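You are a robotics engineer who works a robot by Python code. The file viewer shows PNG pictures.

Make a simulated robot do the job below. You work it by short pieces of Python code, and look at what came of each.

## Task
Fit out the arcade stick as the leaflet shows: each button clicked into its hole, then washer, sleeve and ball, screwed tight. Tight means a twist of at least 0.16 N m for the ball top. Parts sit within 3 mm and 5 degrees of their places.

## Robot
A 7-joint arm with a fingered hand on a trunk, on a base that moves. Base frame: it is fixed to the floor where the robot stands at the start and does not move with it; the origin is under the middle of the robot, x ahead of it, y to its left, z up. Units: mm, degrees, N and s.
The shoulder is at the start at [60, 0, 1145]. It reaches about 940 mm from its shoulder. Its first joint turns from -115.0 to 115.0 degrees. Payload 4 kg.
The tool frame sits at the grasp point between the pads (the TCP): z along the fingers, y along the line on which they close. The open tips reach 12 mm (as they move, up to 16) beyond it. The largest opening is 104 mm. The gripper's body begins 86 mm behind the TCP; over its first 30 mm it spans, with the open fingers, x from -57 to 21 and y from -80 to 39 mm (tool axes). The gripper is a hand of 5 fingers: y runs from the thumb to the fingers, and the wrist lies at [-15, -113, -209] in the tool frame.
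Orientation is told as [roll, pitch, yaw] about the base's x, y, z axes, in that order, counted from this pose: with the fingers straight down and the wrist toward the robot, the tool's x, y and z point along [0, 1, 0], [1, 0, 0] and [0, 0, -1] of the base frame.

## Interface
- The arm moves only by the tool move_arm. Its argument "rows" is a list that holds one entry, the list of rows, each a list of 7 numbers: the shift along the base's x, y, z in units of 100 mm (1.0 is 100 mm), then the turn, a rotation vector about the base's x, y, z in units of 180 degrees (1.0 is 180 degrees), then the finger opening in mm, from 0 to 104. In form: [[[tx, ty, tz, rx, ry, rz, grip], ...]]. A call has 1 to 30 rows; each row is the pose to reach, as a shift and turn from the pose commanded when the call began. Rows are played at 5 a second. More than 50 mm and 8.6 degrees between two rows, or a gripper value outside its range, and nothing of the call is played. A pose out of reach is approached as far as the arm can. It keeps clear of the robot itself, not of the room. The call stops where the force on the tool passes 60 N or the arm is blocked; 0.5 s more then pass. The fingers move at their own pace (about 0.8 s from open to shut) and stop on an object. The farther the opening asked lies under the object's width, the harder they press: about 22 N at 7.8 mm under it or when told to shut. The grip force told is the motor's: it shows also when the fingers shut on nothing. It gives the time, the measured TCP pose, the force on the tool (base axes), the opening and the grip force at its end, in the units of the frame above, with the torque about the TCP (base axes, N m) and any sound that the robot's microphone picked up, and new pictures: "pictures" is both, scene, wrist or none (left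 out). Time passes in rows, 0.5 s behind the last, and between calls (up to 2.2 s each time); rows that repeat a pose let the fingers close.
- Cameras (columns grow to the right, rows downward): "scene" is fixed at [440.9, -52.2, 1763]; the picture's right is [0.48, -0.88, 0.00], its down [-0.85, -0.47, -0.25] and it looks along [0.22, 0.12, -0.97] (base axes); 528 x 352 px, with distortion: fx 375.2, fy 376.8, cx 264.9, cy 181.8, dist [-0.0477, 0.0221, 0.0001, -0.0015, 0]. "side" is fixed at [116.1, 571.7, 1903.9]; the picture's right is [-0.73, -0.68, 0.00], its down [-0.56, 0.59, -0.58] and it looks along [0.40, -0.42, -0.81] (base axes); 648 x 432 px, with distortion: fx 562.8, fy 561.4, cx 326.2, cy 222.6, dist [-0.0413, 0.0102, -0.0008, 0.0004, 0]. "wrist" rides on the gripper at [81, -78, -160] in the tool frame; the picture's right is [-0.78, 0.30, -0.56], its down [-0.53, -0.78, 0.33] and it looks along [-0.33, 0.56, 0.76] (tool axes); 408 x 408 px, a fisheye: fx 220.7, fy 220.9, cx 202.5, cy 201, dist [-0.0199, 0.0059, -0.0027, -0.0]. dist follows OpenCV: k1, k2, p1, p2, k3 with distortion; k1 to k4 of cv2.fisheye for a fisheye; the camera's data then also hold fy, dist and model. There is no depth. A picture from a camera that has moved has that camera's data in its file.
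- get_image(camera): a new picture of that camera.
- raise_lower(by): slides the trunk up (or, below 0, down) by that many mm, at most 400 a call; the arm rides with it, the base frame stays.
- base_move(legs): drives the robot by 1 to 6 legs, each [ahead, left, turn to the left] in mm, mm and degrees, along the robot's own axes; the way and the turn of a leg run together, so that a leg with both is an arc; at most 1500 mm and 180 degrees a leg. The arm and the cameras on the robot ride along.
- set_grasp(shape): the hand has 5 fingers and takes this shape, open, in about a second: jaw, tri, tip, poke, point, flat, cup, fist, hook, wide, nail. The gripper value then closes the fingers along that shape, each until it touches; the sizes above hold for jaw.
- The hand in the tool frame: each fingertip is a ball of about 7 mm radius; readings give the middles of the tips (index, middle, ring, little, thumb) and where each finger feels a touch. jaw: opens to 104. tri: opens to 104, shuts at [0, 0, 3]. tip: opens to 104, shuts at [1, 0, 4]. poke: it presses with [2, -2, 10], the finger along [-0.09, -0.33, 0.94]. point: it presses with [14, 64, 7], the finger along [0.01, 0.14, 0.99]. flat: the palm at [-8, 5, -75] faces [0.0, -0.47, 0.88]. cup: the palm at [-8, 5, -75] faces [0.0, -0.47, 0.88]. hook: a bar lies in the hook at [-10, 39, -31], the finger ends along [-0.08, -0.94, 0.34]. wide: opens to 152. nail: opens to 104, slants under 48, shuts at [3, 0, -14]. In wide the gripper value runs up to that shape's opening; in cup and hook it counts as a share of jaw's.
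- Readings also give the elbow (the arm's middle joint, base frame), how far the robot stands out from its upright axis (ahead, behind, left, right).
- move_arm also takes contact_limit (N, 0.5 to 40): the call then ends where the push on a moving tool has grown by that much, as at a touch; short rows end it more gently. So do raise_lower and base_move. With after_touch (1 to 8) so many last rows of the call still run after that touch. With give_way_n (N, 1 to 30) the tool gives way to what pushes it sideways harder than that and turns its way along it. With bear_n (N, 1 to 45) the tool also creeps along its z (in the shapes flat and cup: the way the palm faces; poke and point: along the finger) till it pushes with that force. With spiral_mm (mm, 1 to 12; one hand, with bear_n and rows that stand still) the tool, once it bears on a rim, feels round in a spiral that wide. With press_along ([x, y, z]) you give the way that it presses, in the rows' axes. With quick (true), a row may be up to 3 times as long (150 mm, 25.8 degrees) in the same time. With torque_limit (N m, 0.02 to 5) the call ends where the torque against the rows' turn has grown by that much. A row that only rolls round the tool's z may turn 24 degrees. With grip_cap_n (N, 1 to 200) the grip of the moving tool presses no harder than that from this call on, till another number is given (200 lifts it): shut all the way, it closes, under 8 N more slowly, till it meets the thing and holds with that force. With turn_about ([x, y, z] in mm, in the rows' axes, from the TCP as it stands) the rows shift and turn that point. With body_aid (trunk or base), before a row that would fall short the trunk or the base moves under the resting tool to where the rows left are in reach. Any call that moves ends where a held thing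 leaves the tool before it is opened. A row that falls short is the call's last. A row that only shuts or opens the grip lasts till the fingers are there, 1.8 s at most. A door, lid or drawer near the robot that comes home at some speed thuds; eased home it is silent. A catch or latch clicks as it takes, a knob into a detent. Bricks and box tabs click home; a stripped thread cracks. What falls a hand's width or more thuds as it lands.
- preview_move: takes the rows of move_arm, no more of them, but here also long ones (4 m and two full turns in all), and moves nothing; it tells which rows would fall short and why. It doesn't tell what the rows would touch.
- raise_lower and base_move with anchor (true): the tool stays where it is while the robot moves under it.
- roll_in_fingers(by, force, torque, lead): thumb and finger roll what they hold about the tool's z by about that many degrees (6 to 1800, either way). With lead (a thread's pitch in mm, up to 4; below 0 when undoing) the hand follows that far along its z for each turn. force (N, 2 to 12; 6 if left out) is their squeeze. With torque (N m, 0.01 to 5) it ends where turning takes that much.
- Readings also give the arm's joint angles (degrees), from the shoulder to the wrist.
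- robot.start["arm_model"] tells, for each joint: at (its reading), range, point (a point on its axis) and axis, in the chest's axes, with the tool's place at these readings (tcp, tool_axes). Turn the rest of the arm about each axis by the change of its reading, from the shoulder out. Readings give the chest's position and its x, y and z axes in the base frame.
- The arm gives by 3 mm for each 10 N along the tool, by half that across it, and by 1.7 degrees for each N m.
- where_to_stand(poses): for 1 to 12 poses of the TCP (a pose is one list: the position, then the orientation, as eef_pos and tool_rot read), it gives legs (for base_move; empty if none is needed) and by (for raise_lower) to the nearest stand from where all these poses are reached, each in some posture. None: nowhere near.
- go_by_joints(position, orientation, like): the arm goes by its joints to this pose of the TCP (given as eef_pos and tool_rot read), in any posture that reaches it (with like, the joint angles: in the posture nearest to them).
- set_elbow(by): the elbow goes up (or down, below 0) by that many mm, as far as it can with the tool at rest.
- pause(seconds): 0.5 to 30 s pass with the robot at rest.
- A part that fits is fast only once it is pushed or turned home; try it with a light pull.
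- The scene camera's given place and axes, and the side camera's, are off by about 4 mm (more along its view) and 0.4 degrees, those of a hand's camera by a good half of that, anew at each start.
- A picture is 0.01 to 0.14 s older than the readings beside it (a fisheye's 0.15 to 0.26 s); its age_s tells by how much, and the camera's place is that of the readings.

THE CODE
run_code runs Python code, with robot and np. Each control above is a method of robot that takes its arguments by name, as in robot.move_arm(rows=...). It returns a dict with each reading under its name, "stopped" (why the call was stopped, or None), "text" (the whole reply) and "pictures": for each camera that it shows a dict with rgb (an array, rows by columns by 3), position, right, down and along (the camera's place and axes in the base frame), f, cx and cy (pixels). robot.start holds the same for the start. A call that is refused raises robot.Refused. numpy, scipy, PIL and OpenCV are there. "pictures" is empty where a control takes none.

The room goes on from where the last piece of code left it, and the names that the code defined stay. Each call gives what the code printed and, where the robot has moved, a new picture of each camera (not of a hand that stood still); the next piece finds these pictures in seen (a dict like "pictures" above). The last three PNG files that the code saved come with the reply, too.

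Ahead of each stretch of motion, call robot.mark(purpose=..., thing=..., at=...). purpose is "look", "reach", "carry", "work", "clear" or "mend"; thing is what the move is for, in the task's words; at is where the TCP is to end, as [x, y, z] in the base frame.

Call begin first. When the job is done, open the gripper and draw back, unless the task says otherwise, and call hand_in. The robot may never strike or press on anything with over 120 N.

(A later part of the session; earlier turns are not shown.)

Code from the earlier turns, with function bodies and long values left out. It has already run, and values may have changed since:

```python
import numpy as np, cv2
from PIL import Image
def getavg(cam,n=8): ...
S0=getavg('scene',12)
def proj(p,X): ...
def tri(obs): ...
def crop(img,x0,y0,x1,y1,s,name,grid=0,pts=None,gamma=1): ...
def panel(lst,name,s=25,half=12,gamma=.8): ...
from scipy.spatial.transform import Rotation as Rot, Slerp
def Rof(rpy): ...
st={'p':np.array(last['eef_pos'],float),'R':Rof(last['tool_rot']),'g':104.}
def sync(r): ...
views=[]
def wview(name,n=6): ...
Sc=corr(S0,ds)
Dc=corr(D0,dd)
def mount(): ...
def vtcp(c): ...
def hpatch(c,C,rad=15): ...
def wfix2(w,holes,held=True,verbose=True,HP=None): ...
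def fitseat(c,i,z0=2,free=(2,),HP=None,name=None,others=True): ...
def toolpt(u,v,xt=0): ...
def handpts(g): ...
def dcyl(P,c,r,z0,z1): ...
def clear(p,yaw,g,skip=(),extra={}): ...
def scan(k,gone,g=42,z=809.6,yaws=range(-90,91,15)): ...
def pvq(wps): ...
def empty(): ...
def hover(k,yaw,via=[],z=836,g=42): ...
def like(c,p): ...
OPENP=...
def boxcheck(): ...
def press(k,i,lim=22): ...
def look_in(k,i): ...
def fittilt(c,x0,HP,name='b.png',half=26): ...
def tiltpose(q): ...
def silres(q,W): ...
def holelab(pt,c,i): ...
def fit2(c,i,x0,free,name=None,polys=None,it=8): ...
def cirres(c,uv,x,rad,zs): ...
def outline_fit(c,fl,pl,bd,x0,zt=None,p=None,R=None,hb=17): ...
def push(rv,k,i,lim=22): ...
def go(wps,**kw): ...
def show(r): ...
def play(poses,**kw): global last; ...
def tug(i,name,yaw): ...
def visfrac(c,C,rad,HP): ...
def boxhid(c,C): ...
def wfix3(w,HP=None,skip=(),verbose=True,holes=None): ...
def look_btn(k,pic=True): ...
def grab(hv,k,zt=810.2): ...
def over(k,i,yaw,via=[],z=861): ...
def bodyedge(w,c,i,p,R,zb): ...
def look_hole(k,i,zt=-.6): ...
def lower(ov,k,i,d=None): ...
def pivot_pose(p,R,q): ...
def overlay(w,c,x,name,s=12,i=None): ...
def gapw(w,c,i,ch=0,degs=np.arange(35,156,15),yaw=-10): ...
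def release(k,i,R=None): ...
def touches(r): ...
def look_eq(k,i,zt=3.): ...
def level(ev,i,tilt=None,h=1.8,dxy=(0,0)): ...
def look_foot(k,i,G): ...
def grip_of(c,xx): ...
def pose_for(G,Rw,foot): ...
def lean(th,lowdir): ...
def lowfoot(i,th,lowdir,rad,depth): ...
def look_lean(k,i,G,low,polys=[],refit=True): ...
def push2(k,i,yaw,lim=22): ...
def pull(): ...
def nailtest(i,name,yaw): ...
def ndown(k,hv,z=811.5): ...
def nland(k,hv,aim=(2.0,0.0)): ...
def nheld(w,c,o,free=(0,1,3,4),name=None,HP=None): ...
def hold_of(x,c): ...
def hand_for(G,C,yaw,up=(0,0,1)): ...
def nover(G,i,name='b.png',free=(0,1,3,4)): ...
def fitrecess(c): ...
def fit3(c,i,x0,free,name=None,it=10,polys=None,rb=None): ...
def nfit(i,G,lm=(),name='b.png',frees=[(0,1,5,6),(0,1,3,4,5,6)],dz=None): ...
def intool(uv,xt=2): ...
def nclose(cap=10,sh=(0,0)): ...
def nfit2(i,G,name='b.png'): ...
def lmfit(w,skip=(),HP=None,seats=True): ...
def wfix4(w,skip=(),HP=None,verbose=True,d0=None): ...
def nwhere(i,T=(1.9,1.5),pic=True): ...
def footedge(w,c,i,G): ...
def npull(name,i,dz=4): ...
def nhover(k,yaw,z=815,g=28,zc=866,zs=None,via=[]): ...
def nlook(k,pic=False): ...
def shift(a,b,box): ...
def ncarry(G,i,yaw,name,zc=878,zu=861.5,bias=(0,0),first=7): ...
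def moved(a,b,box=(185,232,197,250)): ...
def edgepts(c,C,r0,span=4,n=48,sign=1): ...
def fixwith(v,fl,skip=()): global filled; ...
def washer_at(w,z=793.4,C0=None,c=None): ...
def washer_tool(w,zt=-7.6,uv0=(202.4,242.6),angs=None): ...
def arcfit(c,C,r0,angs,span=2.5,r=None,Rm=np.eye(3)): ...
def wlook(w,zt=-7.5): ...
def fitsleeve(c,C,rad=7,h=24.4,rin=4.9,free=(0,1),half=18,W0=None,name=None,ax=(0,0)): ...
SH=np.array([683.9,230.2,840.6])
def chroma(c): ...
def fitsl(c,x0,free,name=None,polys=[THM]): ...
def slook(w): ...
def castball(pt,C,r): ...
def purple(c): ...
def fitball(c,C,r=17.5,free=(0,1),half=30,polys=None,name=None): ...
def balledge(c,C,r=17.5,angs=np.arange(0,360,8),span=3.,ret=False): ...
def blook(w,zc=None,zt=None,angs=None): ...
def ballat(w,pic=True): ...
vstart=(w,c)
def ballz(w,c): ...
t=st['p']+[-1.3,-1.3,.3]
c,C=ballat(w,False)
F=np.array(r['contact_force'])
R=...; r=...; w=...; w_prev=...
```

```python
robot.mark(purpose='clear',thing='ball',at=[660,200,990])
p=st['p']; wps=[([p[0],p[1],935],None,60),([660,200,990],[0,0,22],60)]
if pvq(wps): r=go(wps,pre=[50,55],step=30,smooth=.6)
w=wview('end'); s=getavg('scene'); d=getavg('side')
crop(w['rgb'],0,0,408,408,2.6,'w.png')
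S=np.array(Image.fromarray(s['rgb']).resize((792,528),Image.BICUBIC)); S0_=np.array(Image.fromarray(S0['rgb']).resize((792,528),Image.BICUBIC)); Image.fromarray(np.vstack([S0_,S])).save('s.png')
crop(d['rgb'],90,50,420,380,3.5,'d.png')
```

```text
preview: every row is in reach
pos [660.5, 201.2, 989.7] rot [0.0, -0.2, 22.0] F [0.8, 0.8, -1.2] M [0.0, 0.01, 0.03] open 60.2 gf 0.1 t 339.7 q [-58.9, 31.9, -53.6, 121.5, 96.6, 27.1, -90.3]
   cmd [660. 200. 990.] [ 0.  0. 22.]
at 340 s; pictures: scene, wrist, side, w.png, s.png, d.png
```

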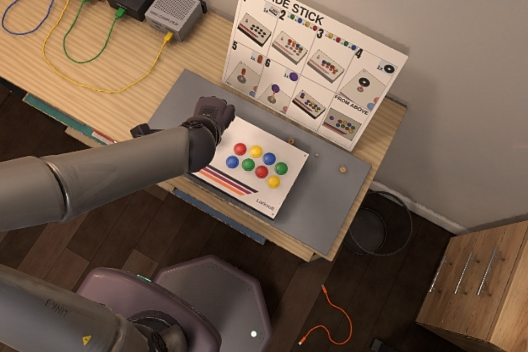

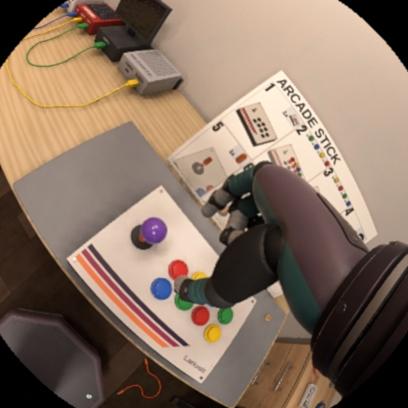

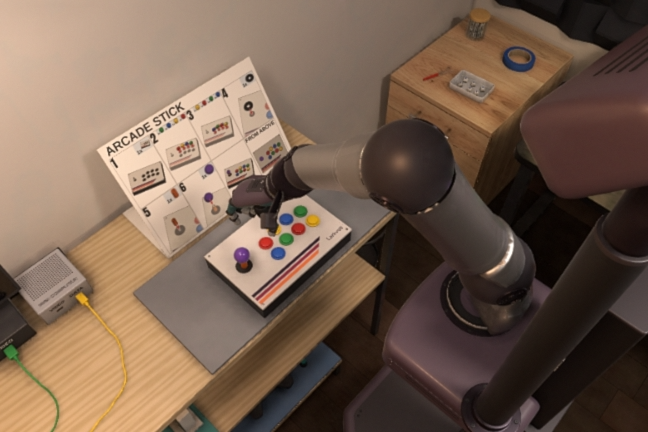

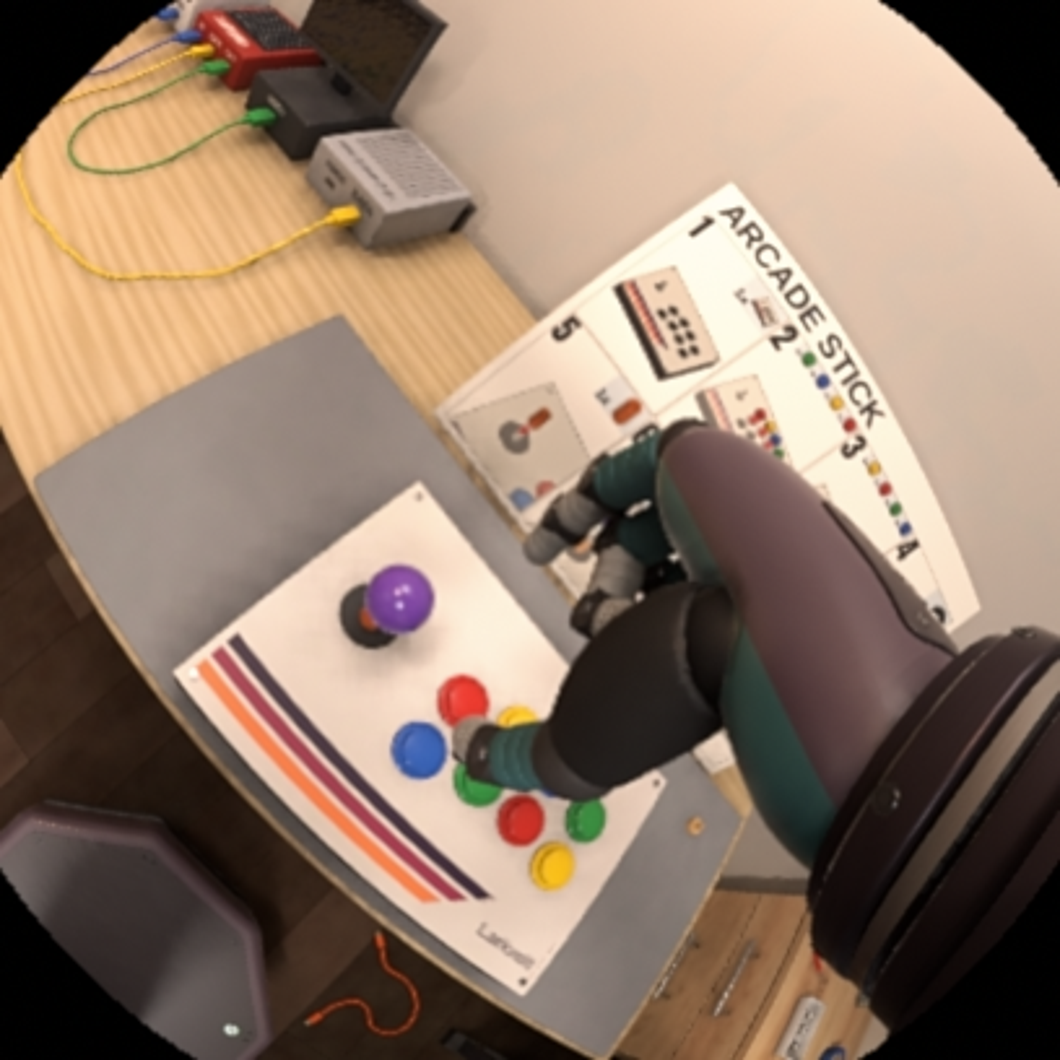

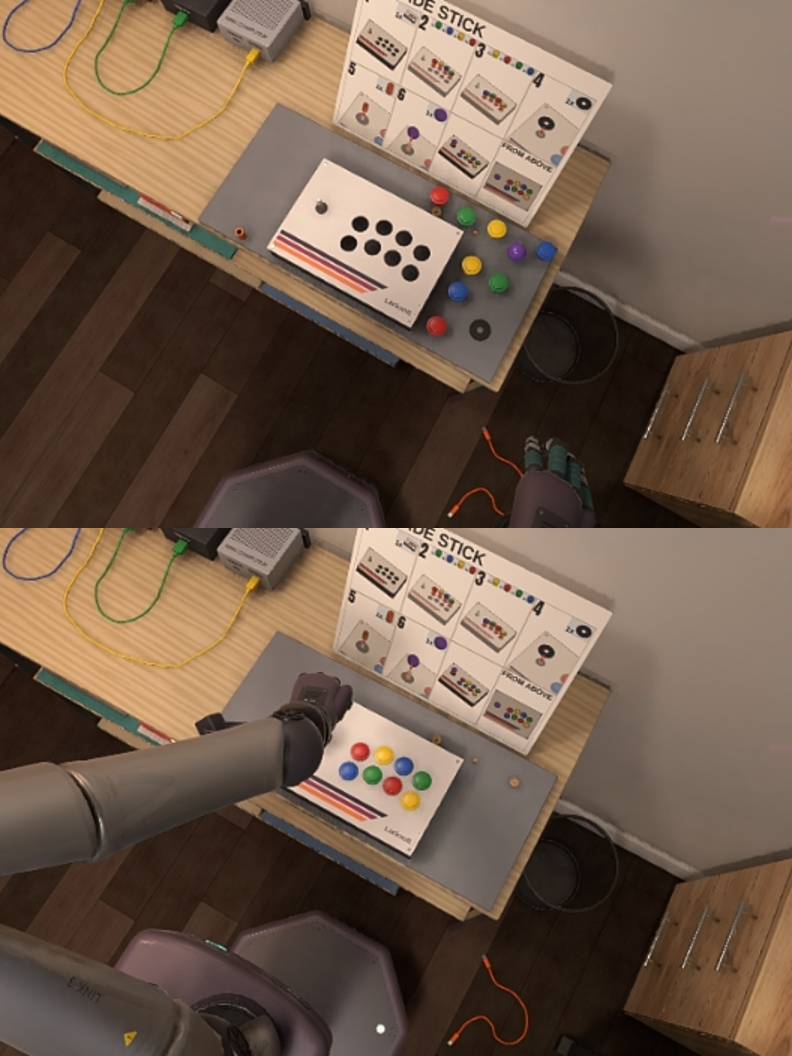

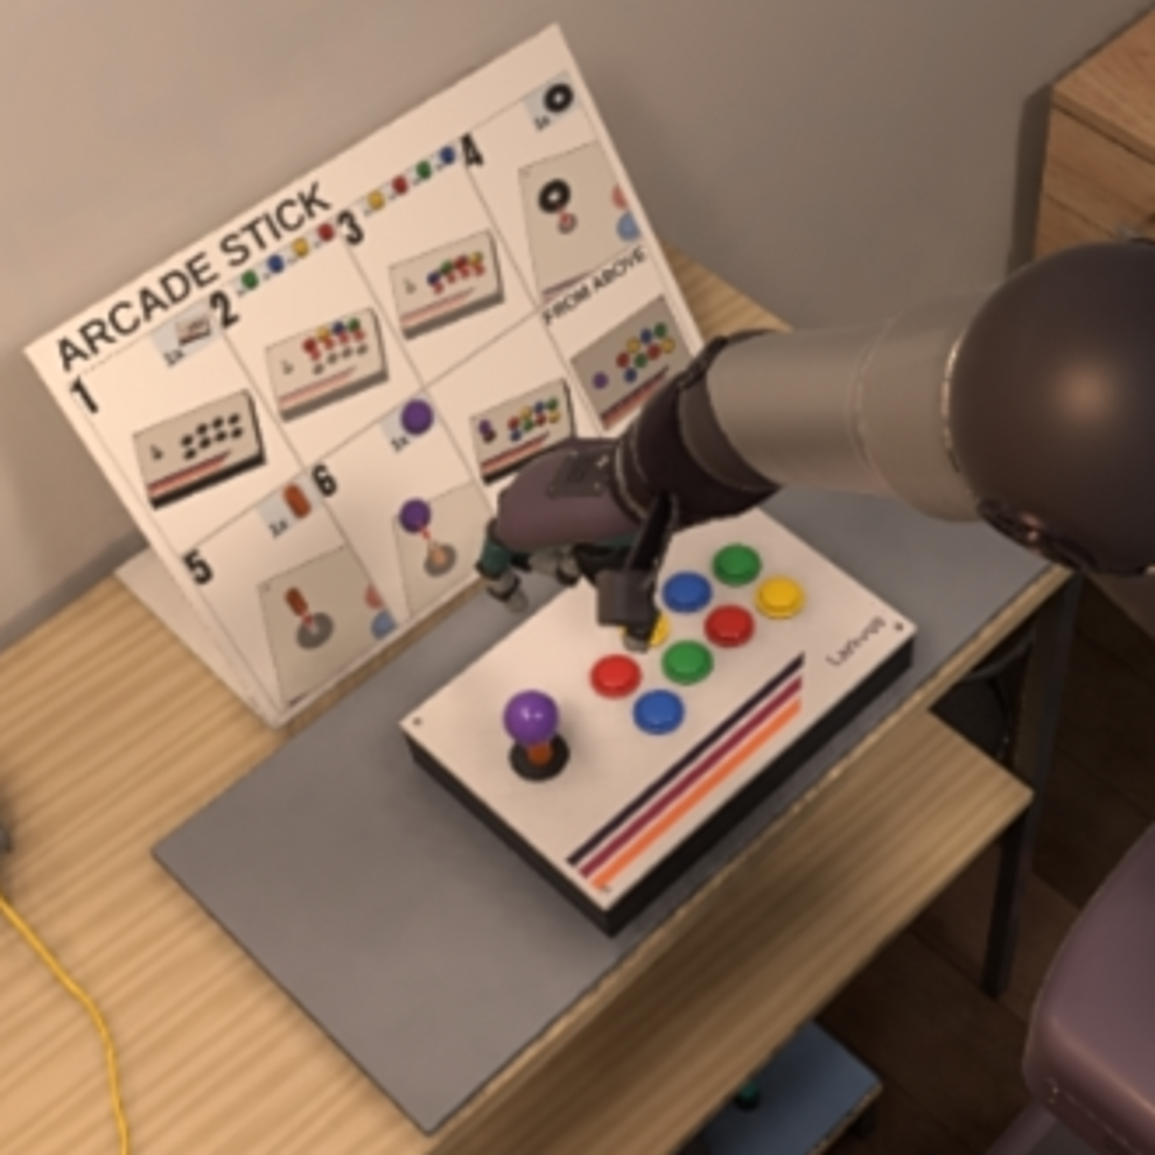

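```python
v=[v for v in views if v['name']=='wover'][0]; cv=wfix4(v,verbose=False)
vb=[v for v in views if v['name']=='ball'][0]; cb=wfix4(vb,HP=OPENP,verbose=False)
sd=like(Dc,d); sc=like(Sc,s); ce=wfix4(w,HP=OPENP,verbose=False)
for i in range(8):
    print(i,'height',fitseat(cb,i,z0=.5,free=(2,))[0][2],'xy now',fitseat(sc,i,z0=.3,free=(0,1))[0][:2])
C,rr,e=balledge(ce,SH+[0,0,44],r=17.,angs=np.arange(-150,100,8)); x,e=fitball(sd,SH+[0,0,44],r=17.3,half=12)
print('ball - shaft foot',(tri([(ce,*proj(ce,C)),(sd,*proj(sd,x[:3]))])[0]-SH).round(1))
print('washer',(arcfit(ce,SH+[0,0,.3],19.05,np.arange(90,230,6),r=19.15)[0]-SH).round(1))
```

```text
0 height 0.17 xy now [-0.06 -0.13]
1 height 0.11 xy now [ 0.42 -0.22]
2 height 0.48 xy now [ 0.01 -0.18]
3 height 0.81 xy now [ 0.43 -0.44]
4 height -0.06 xy now [ 0.18 -0.02]
5 height 0.48 xy now [ 0.02 -0.2 ]
6 height 0.3 xy now [-0.07 -0.02]
7 height 0.08 xy now [ 0.3 -0.4]
ball - shaft foot [-3.5  1.6 51.6]
washer [-0.3  1.5  0.3]
at 340 s; pictures: none, as the robot has not moved
```

```python
ds=[]
for nm,cv_,X in (('wrist',ce,C),('side',sd,x[:3])):
    o=cv_['position']; d_=X-o; ds.append(d_/np.linalg.norm(d_)); t=(SH[:2]-o[:2])@d_[:2]/(d_[:2]@d_[:2]); print(nm,(o+t*d_-SH).round(1))
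print('angle between the rays',np.degrees(np.arccos(ds[0]@ds[1])).round(1))
print('close view after tightening',ballz(views[-2],wfix4(views[-2],HP=OPENP,verbose=False)))
```

```text
wrist [ 0.2  1.1 44.2]
side [-0.3 -0.5 45.5]
angle between the rays 13.3
close view after tightening [-0.01  0.52 44.51]
at 340 s; pictures: none, as the robot has not moved
```

Request:
hand_in()

```text
Handed in.
```

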